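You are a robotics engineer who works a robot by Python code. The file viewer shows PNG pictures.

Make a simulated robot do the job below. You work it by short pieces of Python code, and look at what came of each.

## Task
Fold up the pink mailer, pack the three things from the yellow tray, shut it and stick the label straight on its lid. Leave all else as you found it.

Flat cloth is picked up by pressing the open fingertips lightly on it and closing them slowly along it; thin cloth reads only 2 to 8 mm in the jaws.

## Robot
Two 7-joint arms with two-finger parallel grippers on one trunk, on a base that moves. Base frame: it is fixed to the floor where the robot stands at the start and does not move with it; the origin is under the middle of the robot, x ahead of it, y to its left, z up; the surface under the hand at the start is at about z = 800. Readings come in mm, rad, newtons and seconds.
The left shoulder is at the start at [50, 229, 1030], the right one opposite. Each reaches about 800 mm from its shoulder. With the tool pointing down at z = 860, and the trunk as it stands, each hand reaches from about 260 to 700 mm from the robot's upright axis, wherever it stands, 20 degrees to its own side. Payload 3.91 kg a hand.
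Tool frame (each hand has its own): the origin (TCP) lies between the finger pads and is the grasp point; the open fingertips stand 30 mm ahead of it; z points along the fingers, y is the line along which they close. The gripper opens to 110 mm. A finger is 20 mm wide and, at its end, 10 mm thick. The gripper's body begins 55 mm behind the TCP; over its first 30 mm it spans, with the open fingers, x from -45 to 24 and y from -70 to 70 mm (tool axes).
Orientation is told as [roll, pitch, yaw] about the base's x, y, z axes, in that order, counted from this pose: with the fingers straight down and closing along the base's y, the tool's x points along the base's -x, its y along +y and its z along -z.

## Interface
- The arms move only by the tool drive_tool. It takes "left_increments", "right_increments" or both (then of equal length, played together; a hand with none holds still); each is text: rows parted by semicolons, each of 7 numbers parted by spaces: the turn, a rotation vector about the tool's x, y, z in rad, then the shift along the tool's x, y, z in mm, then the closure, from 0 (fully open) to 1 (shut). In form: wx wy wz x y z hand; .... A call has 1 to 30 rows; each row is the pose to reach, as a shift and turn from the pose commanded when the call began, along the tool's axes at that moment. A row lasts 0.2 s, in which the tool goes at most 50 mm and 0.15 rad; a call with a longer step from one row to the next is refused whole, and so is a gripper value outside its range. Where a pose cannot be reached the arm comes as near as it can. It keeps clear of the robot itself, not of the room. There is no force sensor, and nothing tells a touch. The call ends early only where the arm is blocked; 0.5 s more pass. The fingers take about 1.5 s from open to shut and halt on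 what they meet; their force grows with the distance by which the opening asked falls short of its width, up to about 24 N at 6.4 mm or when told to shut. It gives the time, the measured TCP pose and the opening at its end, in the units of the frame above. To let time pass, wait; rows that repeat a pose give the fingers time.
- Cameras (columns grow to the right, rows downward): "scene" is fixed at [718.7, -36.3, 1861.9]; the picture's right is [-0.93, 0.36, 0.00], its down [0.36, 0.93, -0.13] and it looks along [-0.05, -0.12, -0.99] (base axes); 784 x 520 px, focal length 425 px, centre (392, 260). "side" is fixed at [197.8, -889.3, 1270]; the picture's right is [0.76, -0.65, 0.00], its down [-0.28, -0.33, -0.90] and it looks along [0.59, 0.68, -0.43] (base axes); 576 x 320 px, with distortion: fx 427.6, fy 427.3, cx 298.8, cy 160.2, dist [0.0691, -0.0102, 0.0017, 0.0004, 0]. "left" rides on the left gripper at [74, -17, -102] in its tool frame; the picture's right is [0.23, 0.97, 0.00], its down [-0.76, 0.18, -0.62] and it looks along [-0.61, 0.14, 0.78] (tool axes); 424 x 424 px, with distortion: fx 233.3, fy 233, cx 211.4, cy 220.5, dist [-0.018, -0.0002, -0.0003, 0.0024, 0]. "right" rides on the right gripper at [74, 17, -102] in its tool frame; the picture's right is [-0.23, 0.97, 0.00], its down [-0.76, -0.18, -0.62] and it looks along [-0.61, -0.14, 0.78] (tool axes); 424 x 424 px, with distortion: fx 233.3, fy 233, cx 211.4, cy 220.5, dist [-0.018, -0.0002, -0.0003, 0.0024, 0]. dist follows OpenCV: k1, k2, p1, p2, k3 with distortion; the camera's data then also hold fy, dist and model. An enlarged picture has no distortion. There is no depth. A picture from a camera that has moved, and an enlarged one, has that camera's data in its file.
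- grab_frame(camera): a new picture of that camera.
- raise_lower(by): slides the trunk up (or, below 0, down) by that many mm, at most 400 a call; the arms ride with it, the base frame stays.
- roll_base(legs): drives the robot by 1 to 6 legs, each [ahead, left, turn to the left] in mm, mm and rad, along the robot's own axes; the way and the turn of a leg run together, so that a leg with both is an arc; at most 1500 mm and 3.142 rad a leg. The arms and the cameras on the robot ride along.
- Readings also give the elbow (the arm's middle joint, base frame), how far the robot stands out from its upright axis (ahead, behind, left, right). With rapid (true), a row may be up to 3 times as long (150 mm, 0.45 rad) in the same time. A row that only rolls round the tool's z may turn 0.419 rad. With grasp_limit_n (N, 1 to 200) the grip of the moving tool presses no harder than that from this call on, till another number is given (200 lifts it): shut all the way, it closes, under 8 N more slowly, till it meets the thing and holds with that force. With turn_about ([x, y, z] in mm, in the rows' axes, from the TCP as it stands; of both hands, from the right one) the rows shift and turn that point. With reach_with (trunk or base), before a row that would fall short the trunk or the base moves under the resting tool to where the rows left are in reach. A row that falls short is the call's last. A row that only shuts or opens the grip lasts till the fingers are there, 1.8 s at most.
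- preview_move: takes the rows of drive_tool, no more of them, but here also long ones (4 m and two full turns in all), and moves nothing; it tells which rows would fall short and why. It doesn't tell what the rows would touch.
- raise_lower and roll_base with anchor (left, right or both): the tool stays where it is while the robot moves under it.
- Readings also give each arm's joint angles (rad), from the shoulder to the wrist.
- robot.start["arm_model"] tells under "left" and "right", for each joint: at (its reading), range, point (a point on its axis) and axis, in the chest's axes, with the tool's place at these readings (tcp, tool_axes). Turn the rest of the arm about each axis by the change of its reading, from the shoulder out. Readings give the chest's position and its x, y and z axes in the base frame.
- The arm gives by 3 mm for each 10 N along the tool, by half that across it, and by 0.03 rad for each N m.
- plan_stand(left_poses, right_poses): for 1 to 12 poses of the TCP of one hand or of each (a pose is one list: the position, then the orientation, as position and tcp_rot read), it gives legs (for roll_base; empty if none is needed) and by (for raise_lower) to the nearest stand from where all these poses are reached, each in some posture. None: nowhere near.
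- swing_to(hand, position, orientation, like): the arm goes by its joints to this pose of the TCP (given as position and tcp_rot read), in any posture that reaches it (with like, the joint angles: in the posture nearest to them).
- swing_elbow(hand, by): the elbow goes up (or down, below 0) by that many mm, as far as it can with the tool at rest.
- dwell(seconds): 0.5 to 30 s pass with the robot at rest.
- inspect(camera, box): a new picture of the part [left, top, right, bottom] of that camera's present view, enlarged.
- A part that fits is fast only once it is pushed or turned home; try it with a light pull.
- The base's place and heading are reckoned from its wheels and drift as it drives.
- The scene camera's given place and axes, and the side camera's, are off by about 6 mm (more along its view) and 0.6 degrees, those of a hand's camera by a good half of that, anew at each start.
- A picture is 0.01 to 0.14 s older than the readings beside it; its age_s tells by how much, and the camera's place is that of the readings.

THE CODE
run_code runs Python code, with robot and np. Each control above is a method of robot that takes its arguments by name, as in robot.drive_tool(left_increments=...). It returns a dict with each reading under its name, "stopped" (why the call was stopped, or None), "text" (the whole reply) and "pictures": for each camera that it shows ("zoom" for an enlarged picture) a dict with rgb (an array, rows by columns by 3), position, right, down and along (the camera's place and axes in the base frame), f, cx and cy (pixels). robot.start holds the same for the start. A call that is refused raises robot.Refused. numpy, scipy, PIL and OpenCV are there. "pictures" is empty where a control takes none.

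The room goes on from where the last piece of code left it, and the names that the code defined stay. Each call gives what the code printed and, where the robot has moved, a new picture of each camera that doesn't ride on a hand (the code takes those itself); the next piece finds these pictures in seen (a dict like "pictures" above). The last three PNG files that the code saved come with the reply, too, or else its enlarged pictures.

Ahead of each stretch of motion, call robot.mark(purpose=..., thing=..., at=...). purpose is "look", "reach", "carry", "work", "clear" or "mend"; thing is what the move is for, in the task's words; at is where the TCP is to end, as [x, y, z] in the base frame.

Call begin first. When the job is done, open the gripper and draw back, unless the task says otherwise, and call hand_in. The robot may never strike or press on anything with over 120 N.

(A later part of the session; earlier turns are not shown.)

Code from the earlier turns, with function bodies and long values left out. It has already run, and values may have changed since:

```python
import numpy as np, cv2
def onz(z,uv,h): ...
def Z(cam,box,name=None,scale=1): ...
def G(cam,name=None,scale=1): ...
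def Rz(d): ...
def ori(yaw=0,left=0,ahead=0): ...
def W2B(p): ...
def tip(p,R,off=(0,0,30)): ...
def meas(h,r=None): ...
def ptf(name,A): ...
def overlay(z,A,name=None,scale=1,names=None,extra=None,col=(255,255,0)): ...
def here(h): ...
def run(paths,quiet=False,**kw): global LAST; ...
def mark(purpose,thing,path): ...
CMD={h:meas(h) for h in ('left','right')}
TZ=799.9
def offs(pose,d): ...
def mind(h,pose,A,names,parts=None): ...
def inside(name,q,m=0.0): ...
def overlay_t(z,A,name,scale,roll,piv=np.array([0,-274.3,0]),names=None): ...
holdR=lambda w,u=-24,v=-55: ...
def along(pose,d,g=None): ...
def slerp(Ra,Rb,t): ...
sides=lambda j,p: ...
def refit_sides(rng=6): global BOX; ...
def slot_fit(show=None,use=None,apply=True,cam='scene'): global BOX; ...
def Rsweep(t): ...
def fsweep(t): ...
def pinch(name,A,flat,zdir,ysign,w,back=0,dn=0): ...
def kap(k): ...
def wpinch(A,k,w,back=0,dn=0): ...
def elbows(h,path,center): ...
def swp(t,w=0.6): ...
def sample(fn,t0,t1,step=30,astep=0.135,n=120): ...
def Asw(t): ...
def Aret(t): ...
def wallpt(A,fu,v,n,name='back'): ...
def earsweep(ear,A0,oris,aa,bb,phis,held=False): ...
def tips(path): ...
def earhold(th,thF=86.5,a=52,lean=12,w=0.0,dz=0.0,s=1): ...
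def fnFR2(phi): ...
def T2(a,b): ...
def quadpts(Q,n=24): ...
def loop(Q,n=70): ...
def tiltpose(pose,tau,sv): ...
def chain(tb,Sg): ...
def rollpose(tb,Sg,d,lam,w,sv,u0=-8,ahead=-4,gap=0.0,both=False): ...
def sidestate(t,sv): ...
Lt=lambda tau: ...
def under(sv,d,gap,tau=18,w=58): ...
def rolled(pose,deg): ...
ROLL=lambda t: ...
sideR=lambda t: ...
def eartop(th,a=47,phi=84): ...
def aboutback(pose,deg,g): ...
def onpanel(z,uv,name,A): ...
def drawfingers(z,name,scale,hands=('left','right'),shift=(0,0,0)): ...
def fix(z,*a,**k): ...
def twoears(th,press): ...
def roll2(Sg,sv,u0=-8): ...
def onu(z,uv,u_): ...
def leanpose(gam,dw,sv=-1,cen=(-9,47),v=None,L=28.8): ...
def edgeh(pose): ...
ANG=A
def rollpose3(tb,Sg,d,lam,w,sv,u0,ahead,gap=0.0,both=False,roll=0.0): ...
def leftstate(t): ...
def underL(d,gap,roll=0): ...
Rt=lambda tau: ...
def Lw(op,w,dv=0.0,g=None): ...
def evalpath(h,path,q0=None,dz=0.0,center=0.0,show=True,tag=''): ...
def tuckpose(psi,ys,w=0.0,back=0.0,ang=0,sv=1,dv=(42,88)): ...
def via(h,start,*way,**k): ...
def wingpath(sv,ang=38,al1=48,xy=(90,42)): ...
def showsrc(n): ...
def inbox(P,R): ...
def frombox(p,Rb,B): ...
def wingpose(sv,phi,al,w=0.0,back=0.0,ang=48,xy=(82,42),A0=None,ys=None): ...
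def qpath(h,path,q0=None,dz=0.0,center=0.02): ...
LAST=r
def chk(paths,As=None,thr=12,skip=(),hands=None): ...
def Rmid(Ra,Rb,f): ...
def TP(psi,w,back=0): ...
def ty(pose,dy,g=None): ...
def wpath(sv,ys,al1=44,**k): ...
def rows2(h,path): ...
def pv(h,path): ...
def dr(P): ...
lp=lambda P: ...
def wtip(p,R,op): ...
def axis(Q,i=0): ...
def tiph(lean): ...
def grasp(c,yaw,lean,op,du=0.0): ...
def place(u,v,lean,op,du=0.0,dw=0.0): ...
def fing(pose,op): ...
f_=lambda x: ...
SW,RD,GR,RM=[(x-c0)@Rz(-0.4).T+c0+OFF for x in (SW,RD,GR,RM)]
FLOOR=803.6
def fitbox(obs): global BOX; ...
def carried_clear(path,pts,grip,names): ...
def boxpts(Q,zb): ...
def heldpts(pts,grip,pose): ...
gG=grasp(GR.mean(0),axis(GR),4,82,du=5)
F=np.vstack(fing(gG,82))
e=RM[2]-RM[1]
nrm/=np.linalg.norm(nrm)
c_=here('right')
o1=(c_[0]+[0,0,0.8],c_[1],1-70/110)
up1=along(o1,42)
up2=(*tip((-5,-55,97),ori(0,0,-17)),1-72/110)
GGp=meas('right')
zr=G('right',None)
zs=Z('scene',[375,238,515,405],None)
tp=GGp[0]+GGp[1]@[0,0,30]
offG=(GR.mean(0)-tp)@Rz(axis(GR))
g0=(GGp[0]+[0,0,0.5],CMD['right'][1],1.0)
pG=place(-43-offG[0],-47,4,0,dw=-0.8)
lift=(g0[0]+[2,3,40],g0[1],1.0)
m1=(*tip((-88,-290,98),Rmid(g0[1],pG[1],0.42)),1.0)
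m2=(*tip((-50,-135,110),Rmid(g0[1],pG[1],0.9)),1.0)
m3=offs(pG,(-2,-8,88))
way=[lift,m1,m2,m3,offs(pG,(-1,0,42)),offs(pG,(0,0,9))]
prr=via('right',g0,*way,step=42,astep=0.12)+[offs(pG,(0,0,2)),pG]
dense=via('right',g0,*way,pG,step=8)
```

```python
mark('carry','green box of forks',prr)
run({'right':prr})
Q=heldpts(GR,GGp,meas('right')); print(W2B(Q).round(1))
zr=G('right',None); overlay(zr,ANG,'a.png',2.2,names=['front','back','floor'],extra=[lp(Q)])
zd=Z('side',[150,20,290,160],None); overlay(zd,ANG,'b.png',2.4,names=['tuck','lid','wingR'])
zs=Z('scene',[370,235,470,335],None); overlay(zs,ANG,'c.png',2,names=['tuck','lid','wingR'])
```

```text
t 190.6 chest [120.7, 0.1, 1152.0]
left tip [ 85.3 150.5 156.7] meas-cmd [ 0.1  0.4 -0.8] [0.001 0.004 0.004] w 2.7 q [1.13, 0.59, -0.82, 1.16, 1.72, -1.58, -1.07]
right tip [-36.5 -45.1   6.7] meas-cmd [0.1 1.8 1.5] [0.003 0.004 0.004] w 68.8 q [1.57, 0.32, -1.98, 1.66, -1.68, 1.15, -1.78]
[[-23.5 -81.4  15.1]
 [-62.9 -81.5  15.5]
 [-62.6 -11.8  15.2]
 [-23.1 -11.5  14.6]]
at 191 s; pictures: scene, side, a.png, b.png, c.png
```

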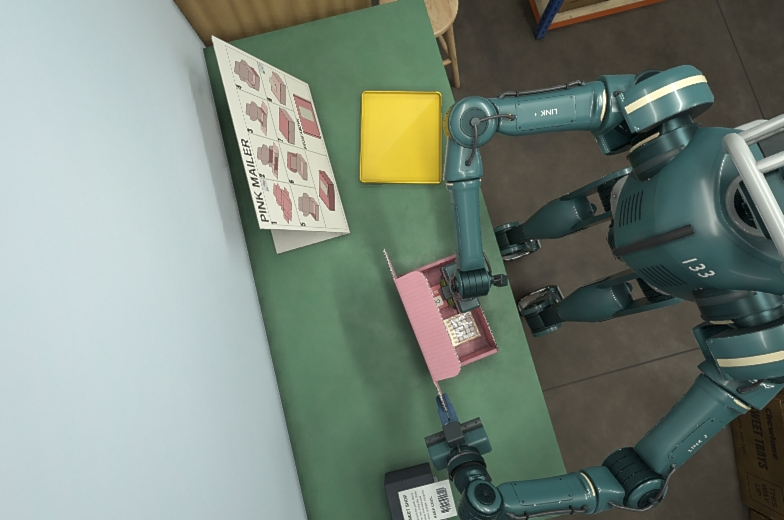

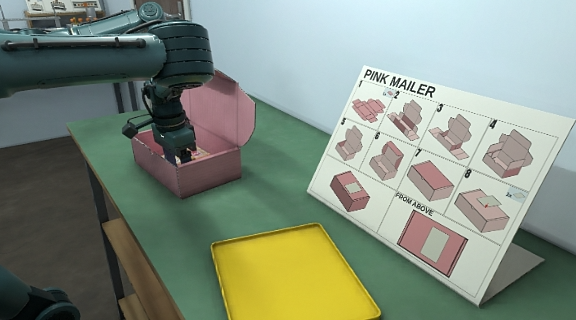

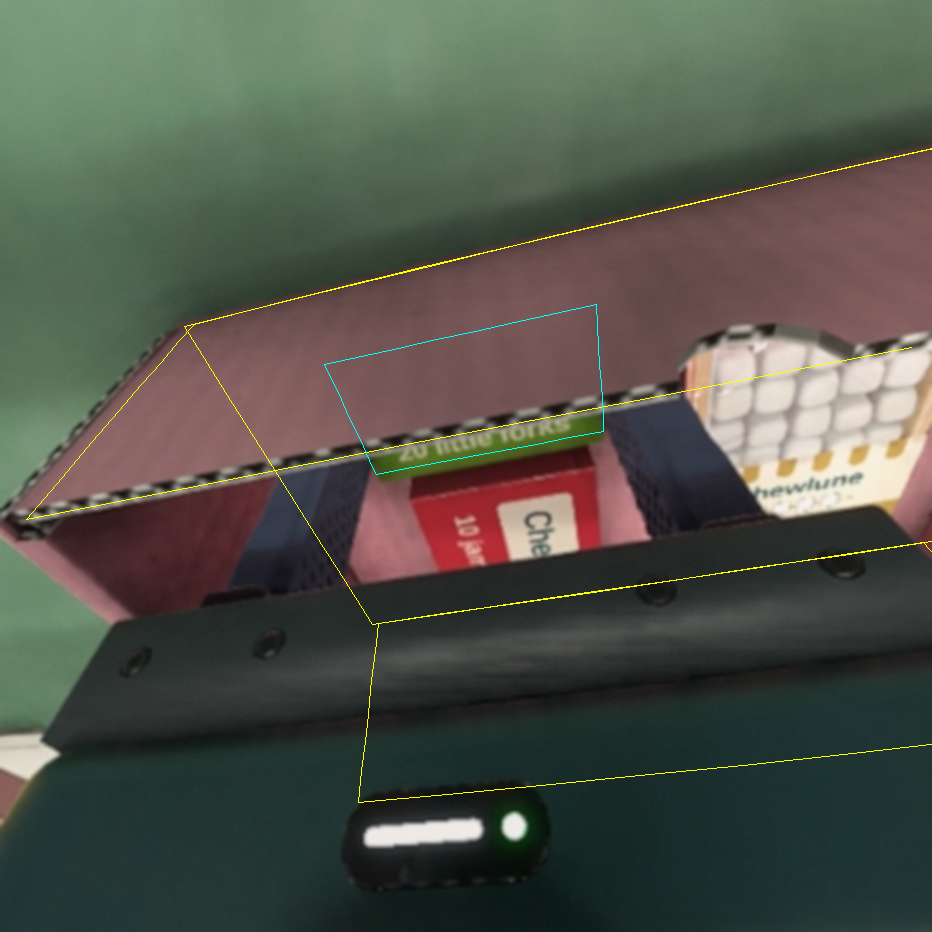

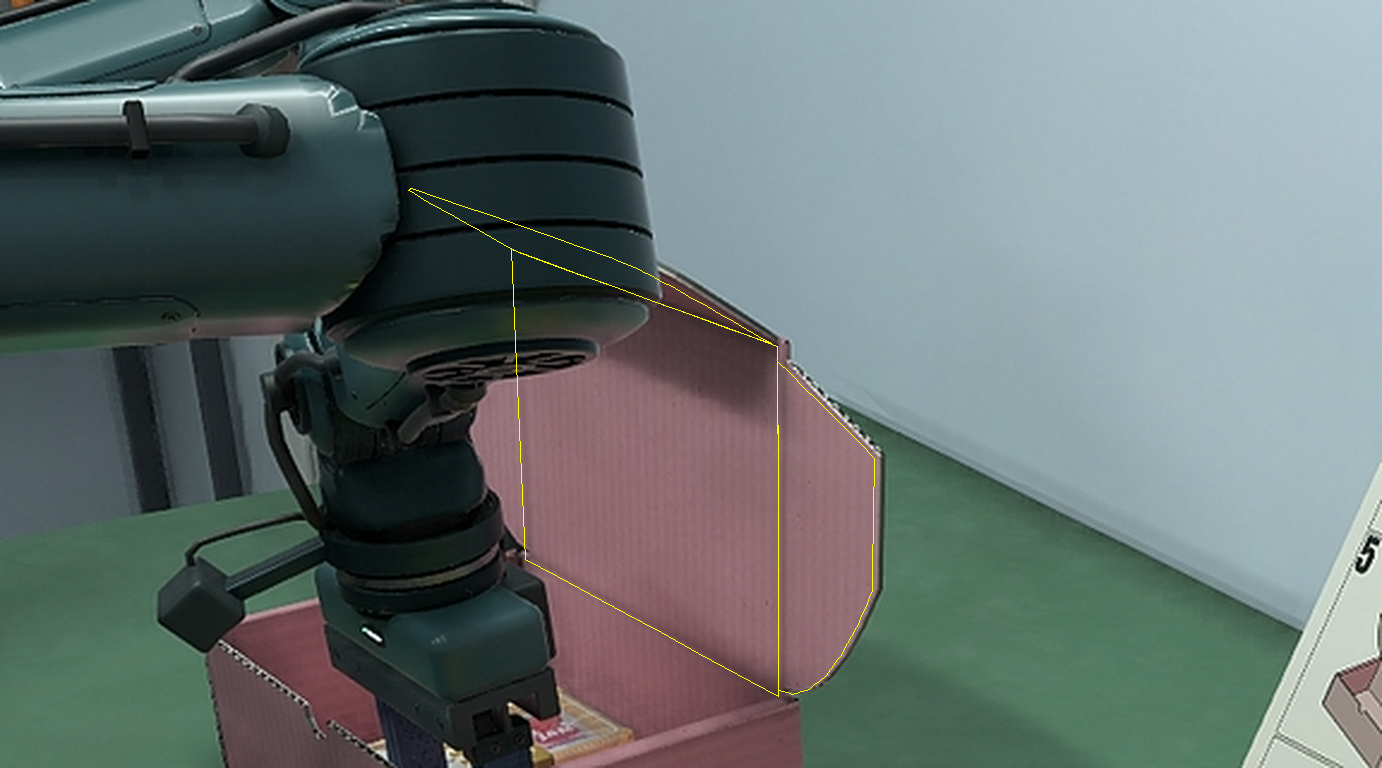

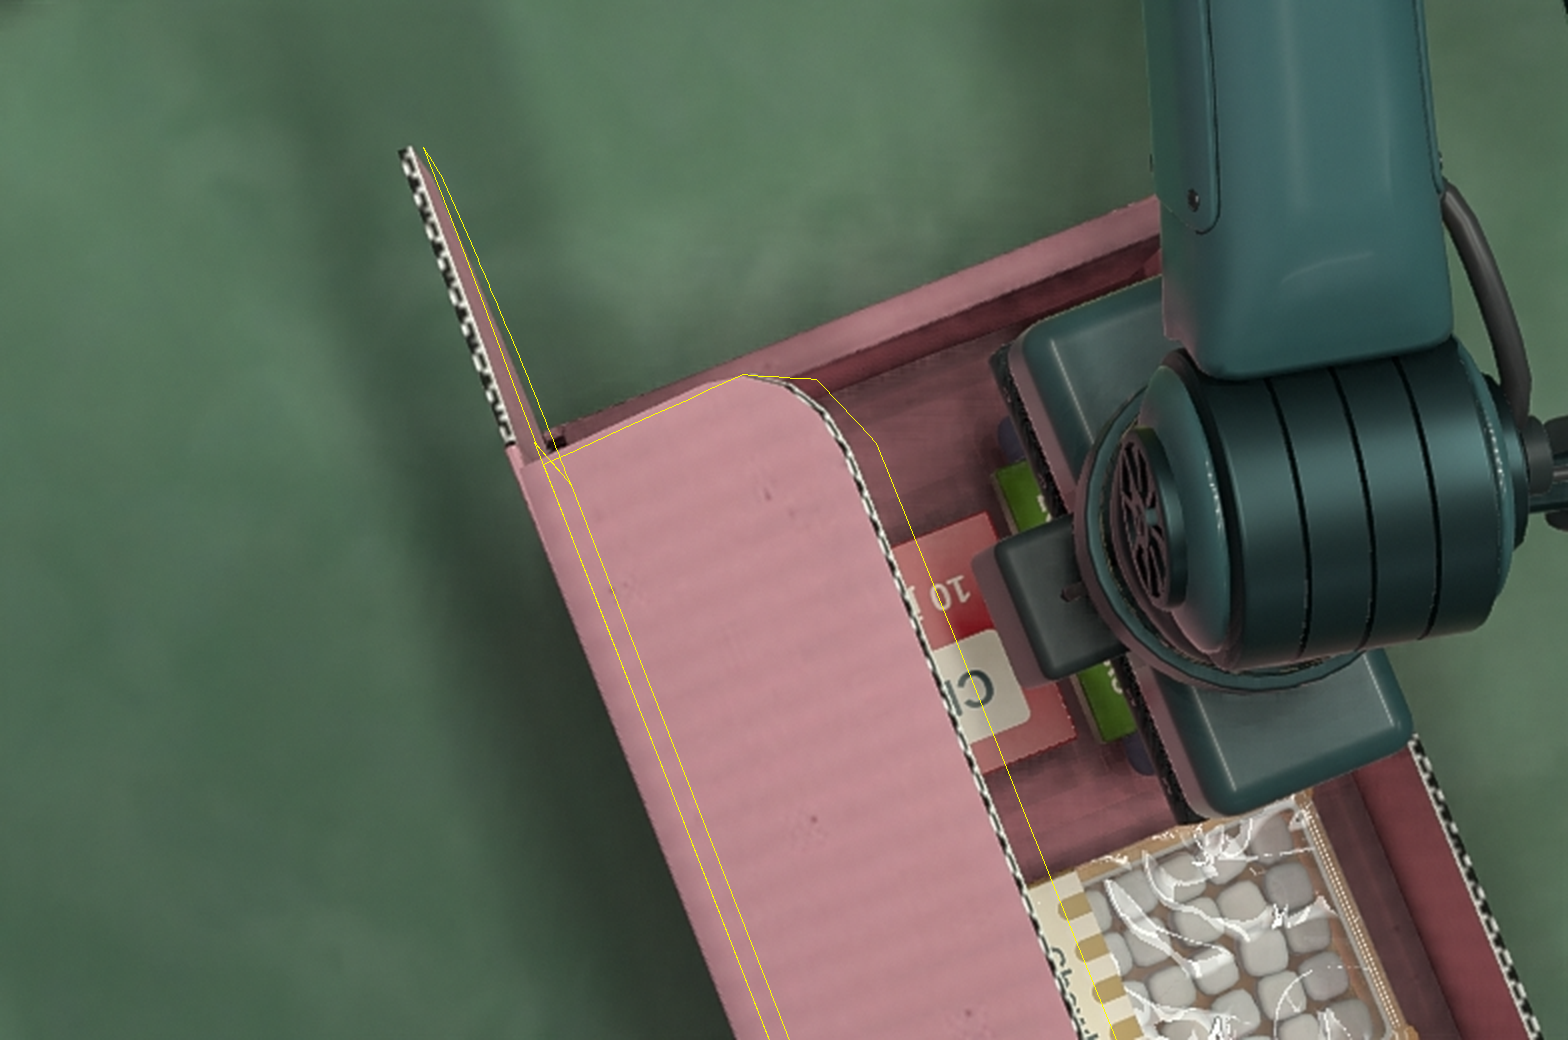

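```python
BOX=[603.3,1.3,0.6]; ANG['lid']=-4.2; ANG['tuck']=56; AL0=180-ANG['back']-ANG['lid']
def flat(name,A,p):
    Rp,t=ptf(name,A); return (np.array(p)-t)@Rp
Pl,Rl=meas('left'); tl=W2B(Pl+Rl@[0,0,30]); print('left tip flat',flat('wingL',dict(ANG,wingL=0),tl).round(1),AL0)
WR=dict(ang=58,xy=(82,45),ys=-1)
rpre=wingpose(-1,0,AL0,30,58,**WR); tips([rpre])
c_=here('right'); o1=(c_[0]+[0,0,0.8],c_[1],1-80/110)
up1=offs(o1,(0,0,48)); up2=(*tip((-36,-62,104),Rmid(o1[1],rpre[1],0.06)),1-70/110)
m1=(*tip((-12,-150,152),Rmid(o1[1],rpre[1],0.42)),1-45/110)
m2=(*tip((42,-192,195),Rmid(o1[1],rpre[1],0.78)),1-32/110)
way=[up1,up2,m1,m2,rpre]
prr=[(c_[0],c_[1],1-80/110)]+via('right',o1,*way,step=42,astep=0.135); print(len(prr)); tips(prr)
chk({'right':via('right',o1,*way,step=9)},thr=25)
for al1 in (52,50,48,46):
    w=[wingpose(-1,0,AL0,30,0,**WR)]+[wingpose(-1,f,AL0,0,0,**WR) for f in np.linspace(0,95,8)[1:]]+[wingpose(-1,95,a,0,0,**WR) for a in np.linspace(AL0,al1,8)[1:]]
    pv('right',prr[2::2]+w)
```

```text
left tip flat [232.  150.7  -1.2] 94.7
[[87, -185, 206]]
17
[[-37, -47, 5], [-37, -47, 34], [-37, -48, 67], [-36, -60, 101], [-34, -75, 116], [-31, -95, 128], [-25, -117, 137], [-18, -137, 145], [-10, -153, 154], [0, -166, 165], [11, -179, 176], [24, -188, 186], [37, -192, 193], [50, -191, 198], [63, -190, 202], [76, -188, 205], [87, -185, 206]]
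reach {'right': (np.float64(0.55), 'j6', 34)}
{'right fing table': (11.2, 0), 'right fing floor': (8.9, 0), 'right fing front': (23.9, 0), 'right fing wingR': (10.0, 37), 'right fing efR': (13.9, 5), 'right fing outR': (17.1, 5), 'right fing topR': (10.6, 0), 'right fing inR': (10.6, 0), 'right body front': (20.3, 0), 'right body tuck': (2.2, 21), 'right body efR': (14.2, 0), 'right body outR': (15.5, 0), 'right body topR': (9.4, 0), 'right body inR': (9.4, 0)}
every row is in reach
every row is in reach
right hand would fall short: row 23 (row 23: joint 3, 5 at its end (1 is at the shoulder); short by 4.0 mm and 0.035 rad; another posture of the arm reaches the last pose; with reach_with the robot looks for a place from which the rows are in reach)
right hand would fall short: row 23 (row 23: joint 3, 5 at its end (1 is at the shoulder); short by 9.0 mm and 0.07 rad; another posture of the arm reaches the last pose; with reach_with the robot looks for a place from which the rows are in reach)
at 191 s; pictures: scene, side
```

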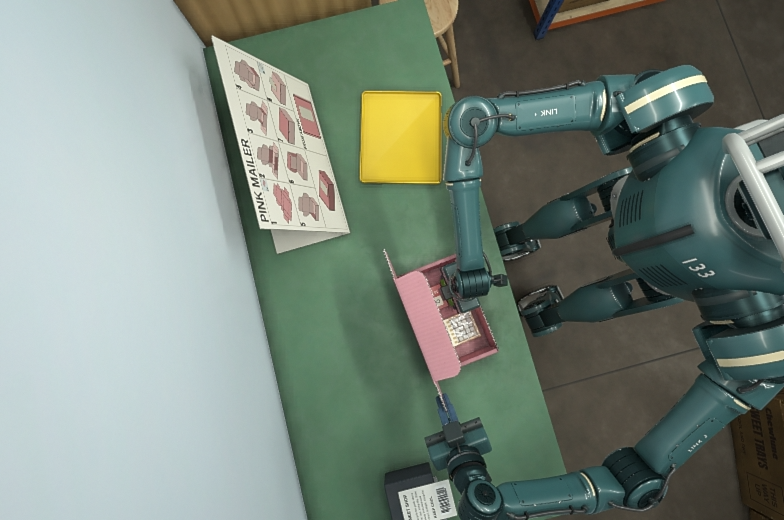

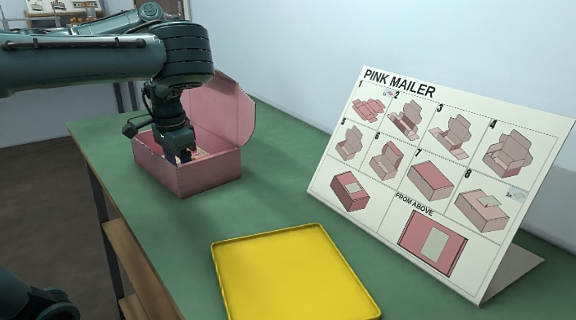

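```python
rpre=wingpose(-1,0,AL0,30,62,**WR)
up2=(*tip((-40,-62,103),Rmid(o1[1],rpre[1],0.04)),1-70/110)
m1=(*tip((-30,-150,128),Rmid(o1[1],rpre[1],0.34)),1-45/110)
m2=(*tip((30,-200,185),Rmid(o1[1],rpre[1],0.74)),1-32/110)
way=[up1,up2,m1,m2,rpre]
prr=[(c_[0],c_[1],1-80/110)]+via('right',o1,*way,step=42,astep=0.135); print(len(prr)); tips(prr)
chk({'right':via('right',o1,*way,step=9,astep=0.04)},thr=30)
```

```text
18
[[-37, -47, 5], [-37, -47, 33], [-38, -47, 64], [-40, -58, 98], [-40, -74, 110], [-39, -96, 116], [-36, -122, 120], [-32, -144, 125], [-26, -159, 134], [-17, -173, 145], [-5, -186, 157], [8, -195, 169], [22, -200, 180], [35, -200, 188], [49, -198, 195], [62, -196, 201], [75, -192, 206], [88, -187, 210]]
reach {'right': (np.float64(0.57), 'j6', 54)}
{'right fing table': (11.1, 0), 'right fing floor': (8.8, 0), 'right fing front': (23.9, 0), 'right fing wingR': (12.5, 51), 'right fing efR': (13.9, 5), 'right fing outR': (17.1, 6), 'right fing topR': (10.6, 0), 'right fing inR': (10.6, 0), 'right body front': (20.2, 0), 'right body tuck': (18.5, 24), 'right body efR': (14.1, 0), 'right body outR': (15.5, 0), 'right body topR': (9.3, 0), 'right body inR': (9.3, 0), 'right wrist tuck': (28.8, 6)}
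at 191 s; pictures: none, as the robot has not moved
```

```python
mark('reach','pink mailer right lid flap',prr)
run({'right':prr})
zr=G('right',None); overlay(zr,ANG,'a.png',2.4,names=['wingR','lid','tuck','topR','front'])
zs=Z('scene',[365,215,525,415],None); overlay(zs,ANG,'b.png',2.2,names=['tuck','lid','wingR','wingL','front'])
```

```text
t 195.3 chest [121.0, -0.3, 1153.3]
left tip [ 84.5 150.6 156.7] meas-cmd [ 0.1  0.3 -0.8] [0.001 0.004 0.004] w 2.7 q [1.13, 0.59, -0.83, 1.16, 1.72, -1.58, -1.08]
right tip [  87.8 -186.4  209.4] meas-cmd [ 0.1  0.2 -0.5] [ 0.003 -0.001  0.002] w 32.2 q [1.73, 0.65, -1.73, 1.07, -0.88, 1.44, -1.19]
at 195 s; pictures: scene, side, a.png, b.png
```

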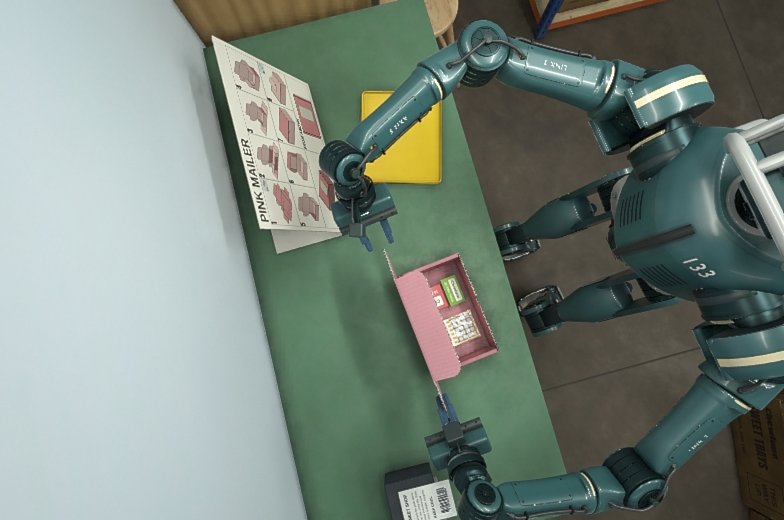

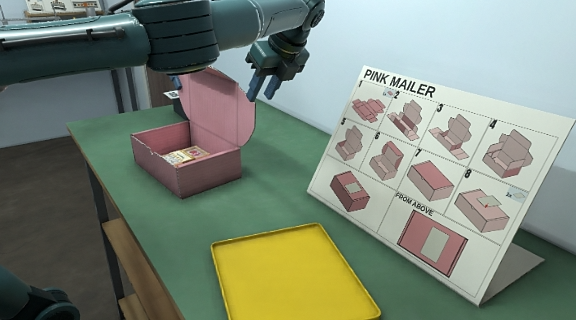

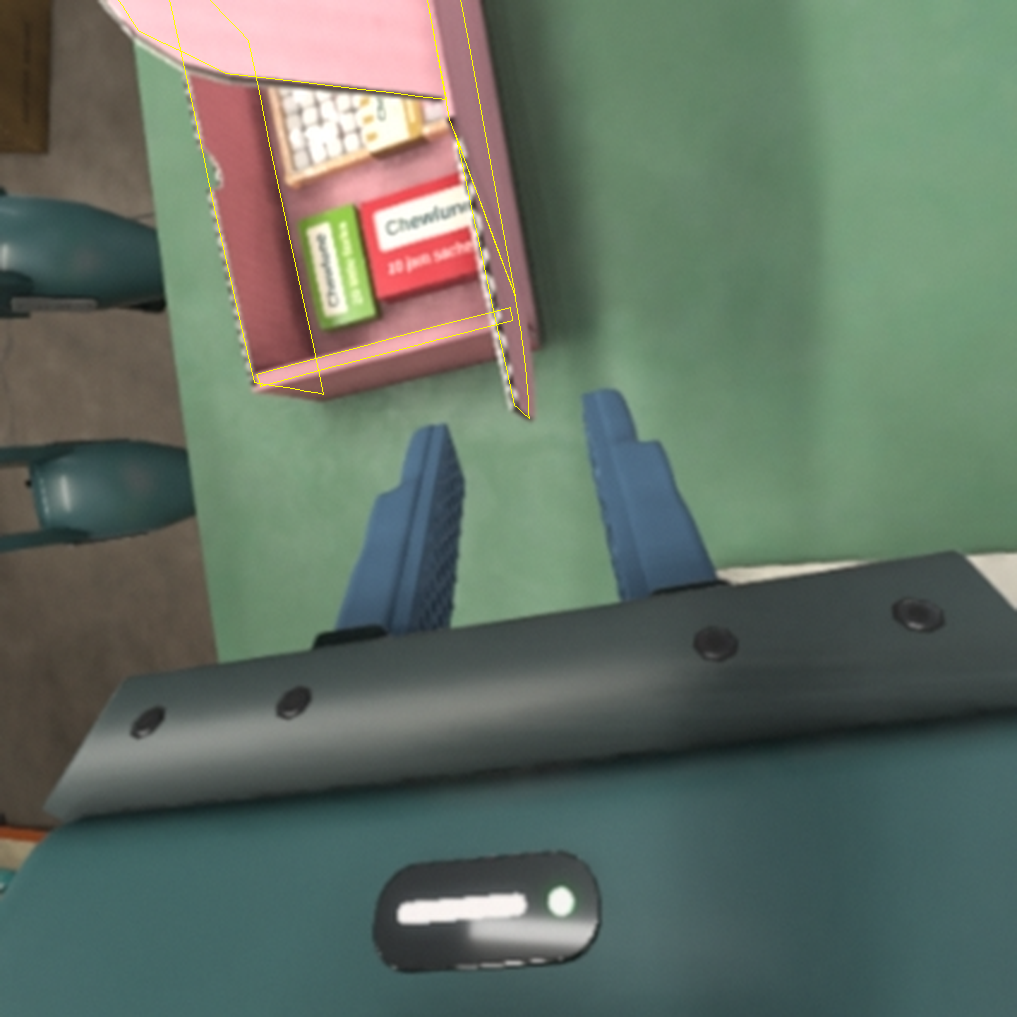

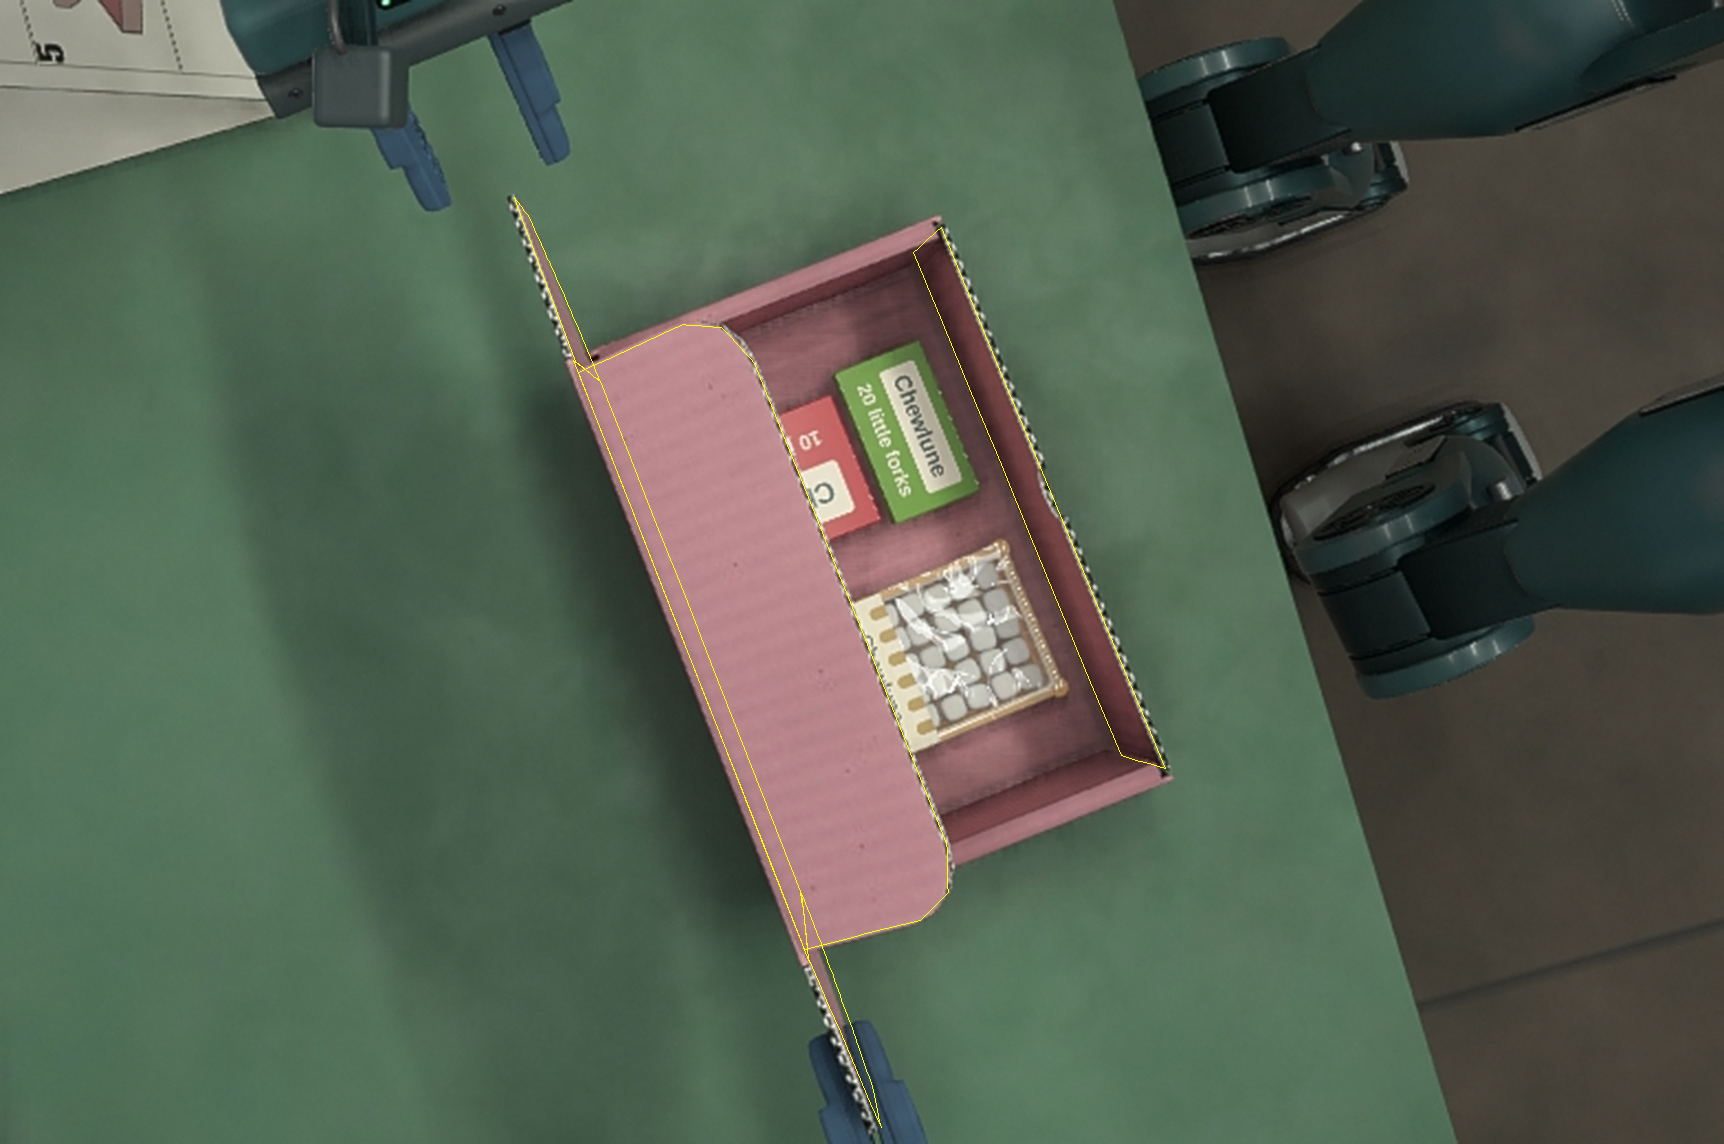

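```python
WL=dict(ang=48,xy=(81.6,42))
def WP(h,phi,al,w=0,back=0): return wingpose(1,phi,al,w,back,**WL) if h=='left' else wingpose(-1,phi,al,w,back,**WR)
def Aof(phi,al,psi=56): return dict(ANG,wingL=phi,wingR=phi,lid=180-ANG['back']-al,tuck=psi)
def sm(x): x=np.clip(x,0,1); return x*x*(3-2*x)
def stage(t): return (95*min(t/0.85,1),AL0-(AL0-73)*np.clip((t-0.55)/0.45,0,1)**1.5)
_,ts=sample(lambda t:WP('right',*stage(t)),0,1,astep=0.125)
foldL=[WP('left',*stage(t)) for t in ts]; foldR=[WP('right',*stage(t)) for t in ts]
print(len(ts),np.round([stage(t) for t in ts]).tolist())
inR_=[WP('right',0,AL0,30,40),WP('right',0,AL0,26,16),WP('right',0,AL0,20,3),WP('right',0,AL0,16,0),WP('right',0,AL0,0,0)]
lowL=[WP('left',95,a) for a in (67,61,57,54)]; lowR=[WP('right',95,a) for a in (67,61,57,54)]
print((WP('left',0,AL0)[0]-CMD['left'][0]).round(1))
chk({'left':[here('left')]*5+foldL+lowL,'right':inR_+foldR+lowR},[Aof(0,AL0)]*5+[Aof(*stage(t)) for t in ts]+[Aof(95,a) for a in (67,61,57,54)],thr=25)
pv('left',foldL+lowL+[WP('left',95,a) for a in (50,45)]); pv('right',inR_[-1:]+foldR+lowR)
```

```text
15 [[7.0, 95.0], [14.0, 95.0], [21.0, 95.0], [29.0, 95.0], [36.0, 95.0], [43.0, 95.0], [50.0, 95.0], [57.0, 95.0], [64.0, 94.0], [71.0, 93.0], [78.0, 91.0], [85.0, 88.0], [91.0, 85.0], [95.0, 80.0], [95.0, 73.0]]
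[-0.9  0.6 -0.5]
reach {'left': (np.float64(0.27), 'j6', 18), 'right': (np.float64(0.0), 'j5', 23)}
{'left fing wingL': (-1.1, 23), 'left body tuck': (11.8, 23), 'right fing wingR': (-1.1, 23), 'right body tuck': (15.5, 23)}
every row is in reach
every row is in reach
at 195 s; pictures: scene, side
```

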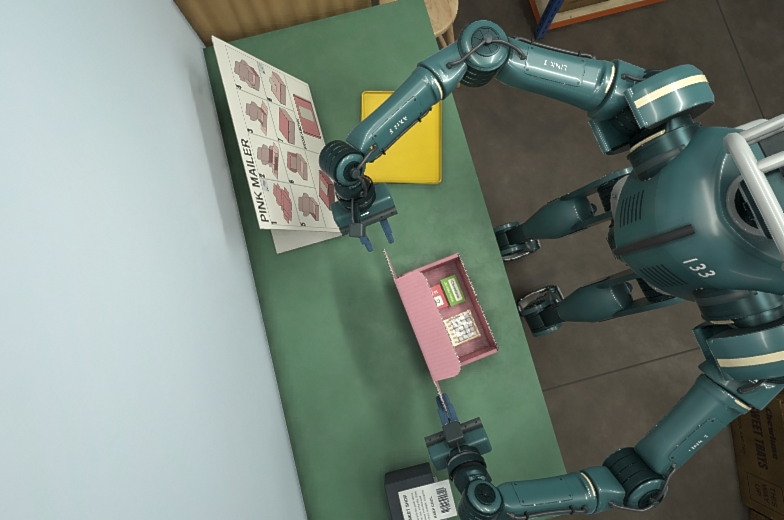

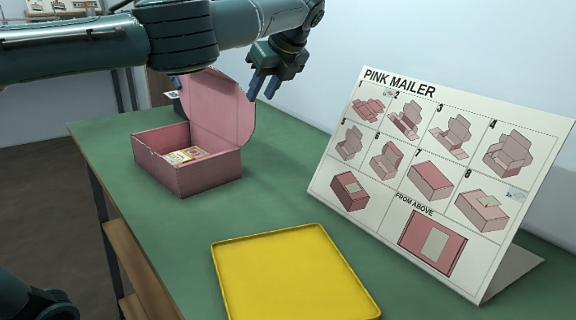

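```python
mark('reach','pink mailer right lid flap',inR_)
run({'right':inR_},grasp_limit_n=200)
if LAST['right_gripper_width']<4:
    mark('work','pink mailer lid flaps',foldR)
    run({'left':foldL,'right':foldR},grasp_limit_n=200)
A=Aof(95,73)
zr=G('right',None); overlay(zr,A,'a.png',2.2,names=['wingR','topR','front'])
zl=G('left',None); overlay(zl,A,'b.png',2.2,names=['wingL','topL','front'])
zd=Z('side',[130,40,280,200],None); overlay(zd,A,'c.png',2.4,names=['tuck','lid','wingR','topR','outR'])
```

```text
t 196.9 chest [121.0, -0.3, 1153.3]
left tip [ 84.3 150.6 156.6] meas-cmd [ 0.   0.3 -0.9] [0.002 0.007 0.005] w 2.7 q [1.13, 0.59, -0.83, 1.16, 1.72, -1.58, -1.08]
right tip [  84.4 -153.3  158.5] meas-cmd [1.1 0.5 1. ] [0.001 0.    0.001] w 2.2 q [1.65, 0.63, -1.74, 1.14, -0.92, 1.3, -1.16]
t 200.3 chest [120.9, -1.2, 1153.3]
left tip [ 13.9 106.7 141.8] meas-cmd [1.2 1.3 0.3] [-0.001  0.001  0.008] w 2.4 q [0.85, 0.56, -1.21, 2.22, 0.0, -1.71, 1.34]
right tip [   9.4 -105.1  141.3] meas-cmd [-0.4 -0.2  0.2] [ 0.001 -0.001 -0.004] w 2.4 q [1.96, 0.44, -2.22, 2.19, -2.44, 1.27, 2.13]
at 200 s; pictures: scene, side, a.png, b.png, c.png
```

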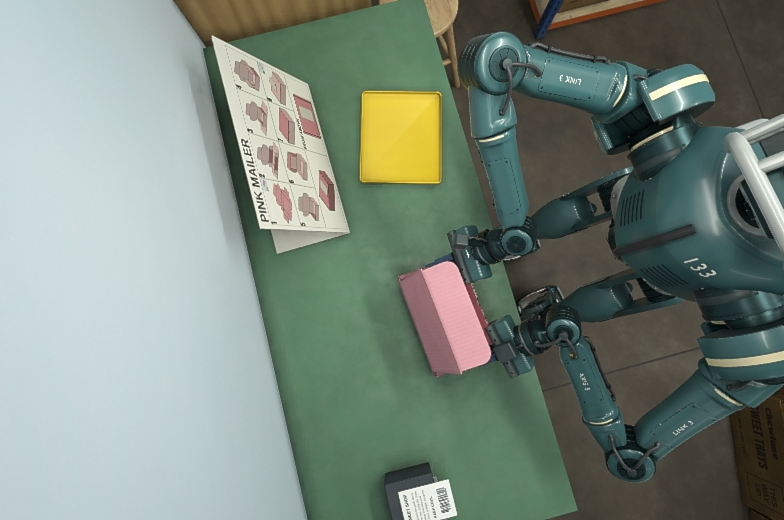

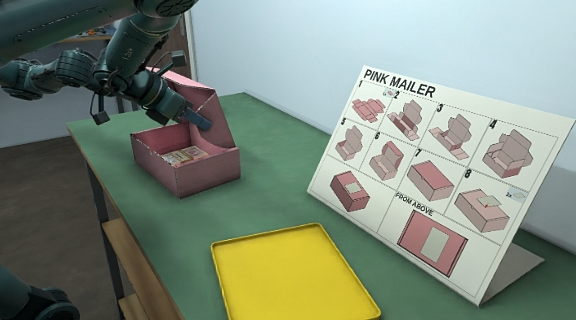

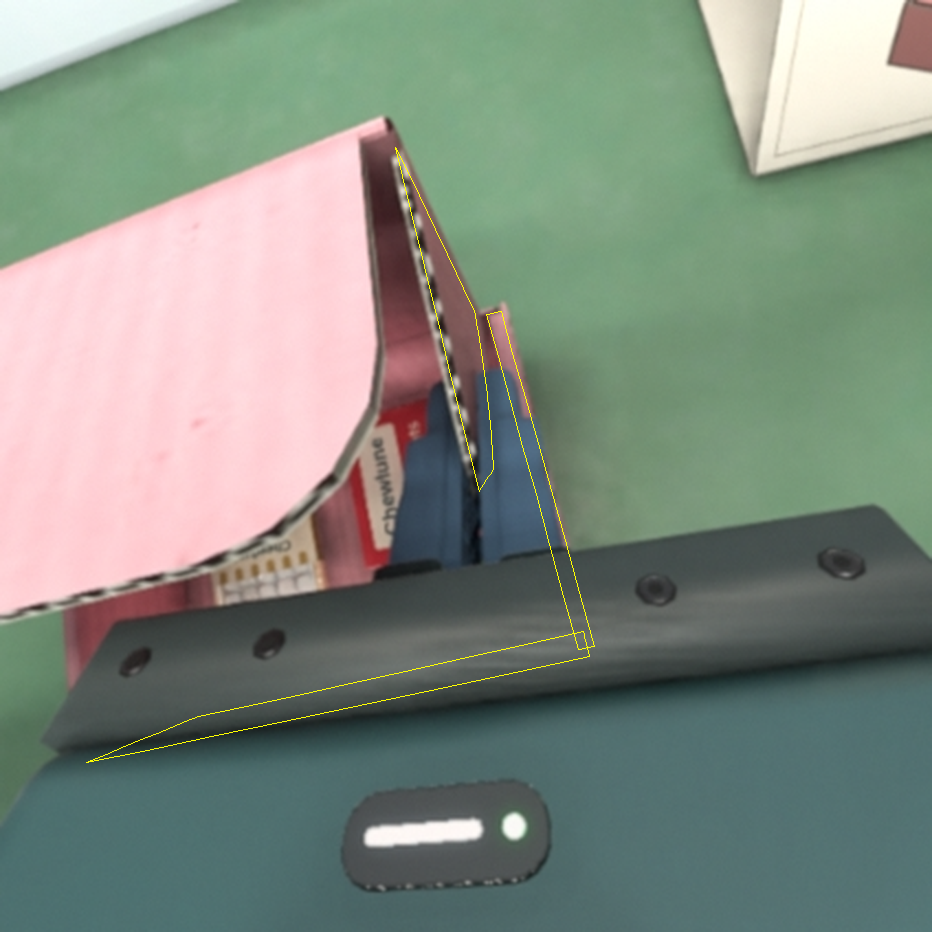

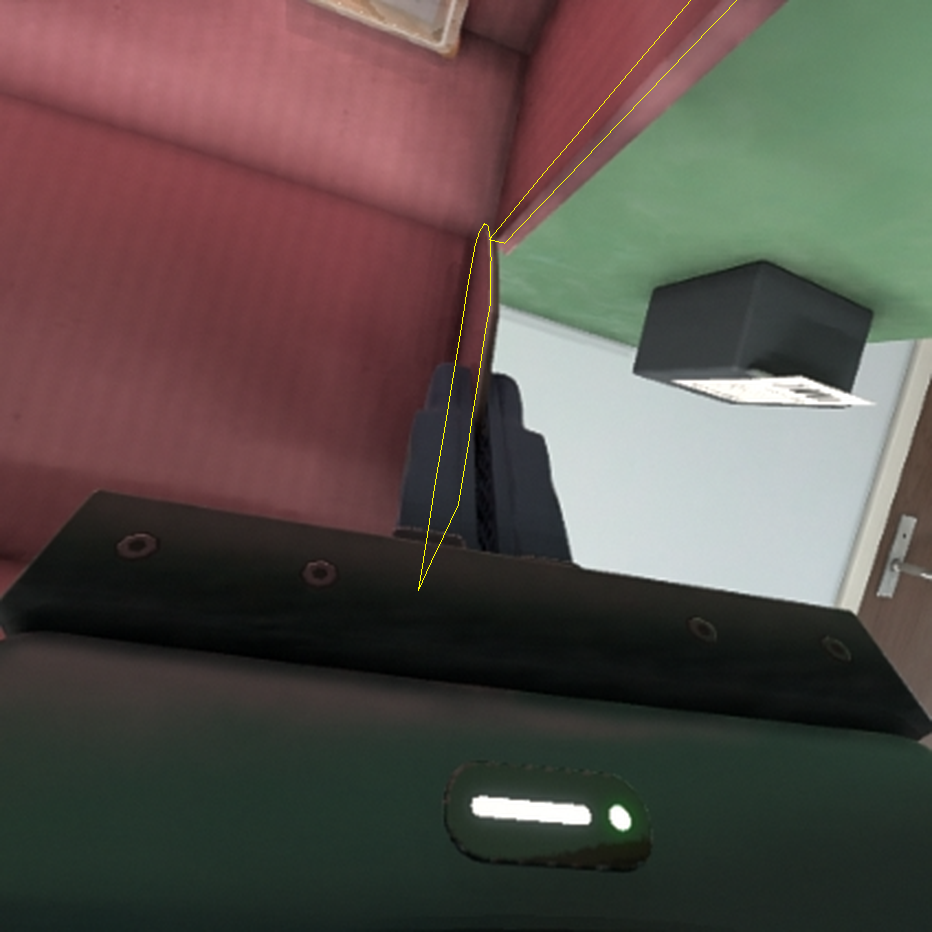

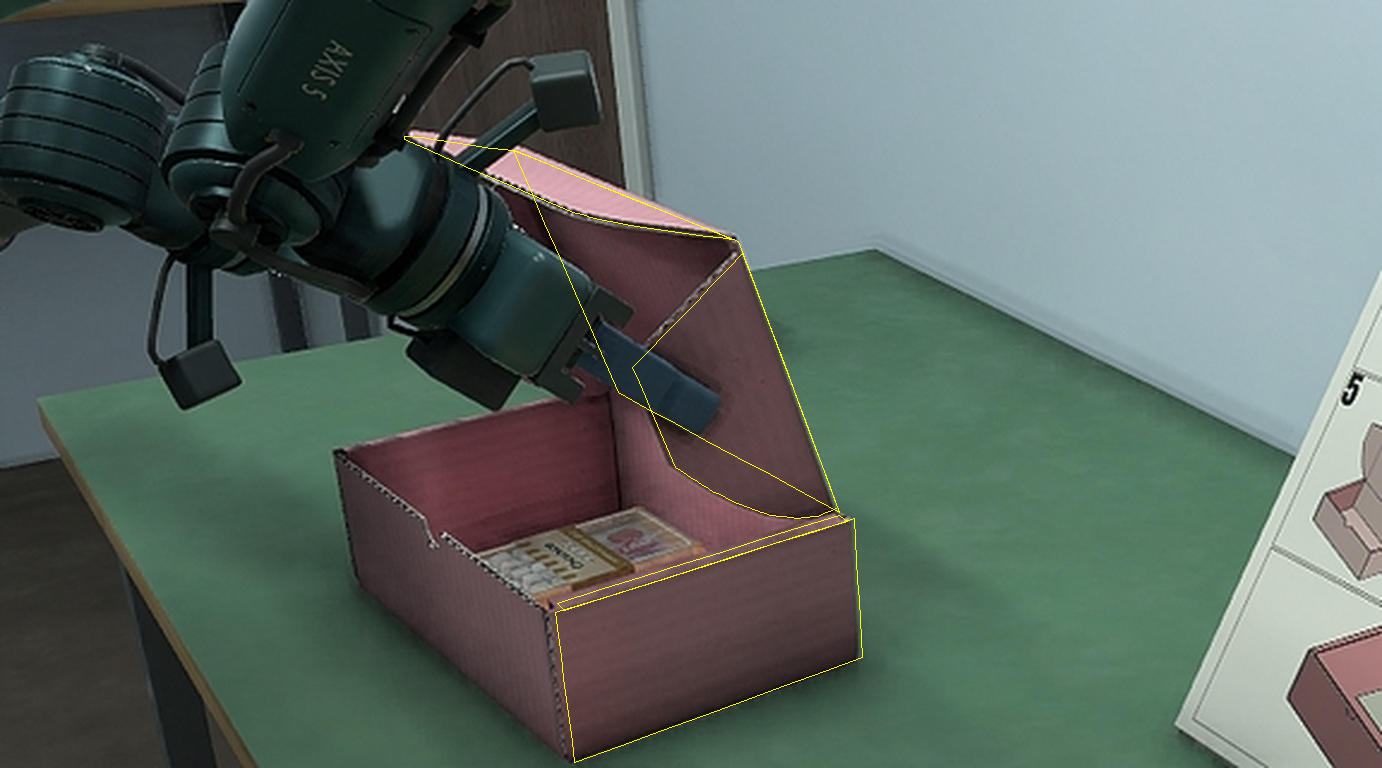

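```python
lowL=[WP('left',95,a) for a in (68,63,59,56,54)]; lowR=[WP('right',95,a) for a in (68,63,59,56,54)]
mark('work','pink mailer lid',lowR)
run({'left':lowL,'right':lowR})
A=Aof(95,54)
zr=G('right',None); overlay(zr,A,'a.png',2.2,names=['wingR','topR','front'])
zl=G('left',None); overlay(zl,A,'b.png',2.2,names=['wingL','topL','front'])
zd=Z('side',[130,60,270,205],None); overlay(zd,A,'c.png',2.6,names=['tuck','lid','wingR','topR','outR'])
```

```text
t 201.7 chest [121.0, 0.2, 1152.2]
left tip [ -3.9 106.3 117.6] meas-cmd [1.2 1.2 0.3] [-0.001 -0.003  0.001] w 2.4 q [0.73, 0.61, -1.46, 2.19, -0.57, -1.59, 1.56]
right tip [  -6.6 -105.5  118.9] meas-cmd [ 1.2 -0.7  3.1] [ 0.003 -0.003 -0.001] w 2.4 q [1.85, 0.22, -2.46, 2.24, -2.86, 1.62, 2.56]
at 202 s; pictures: scene, side, a.png, b.png, c.png
```

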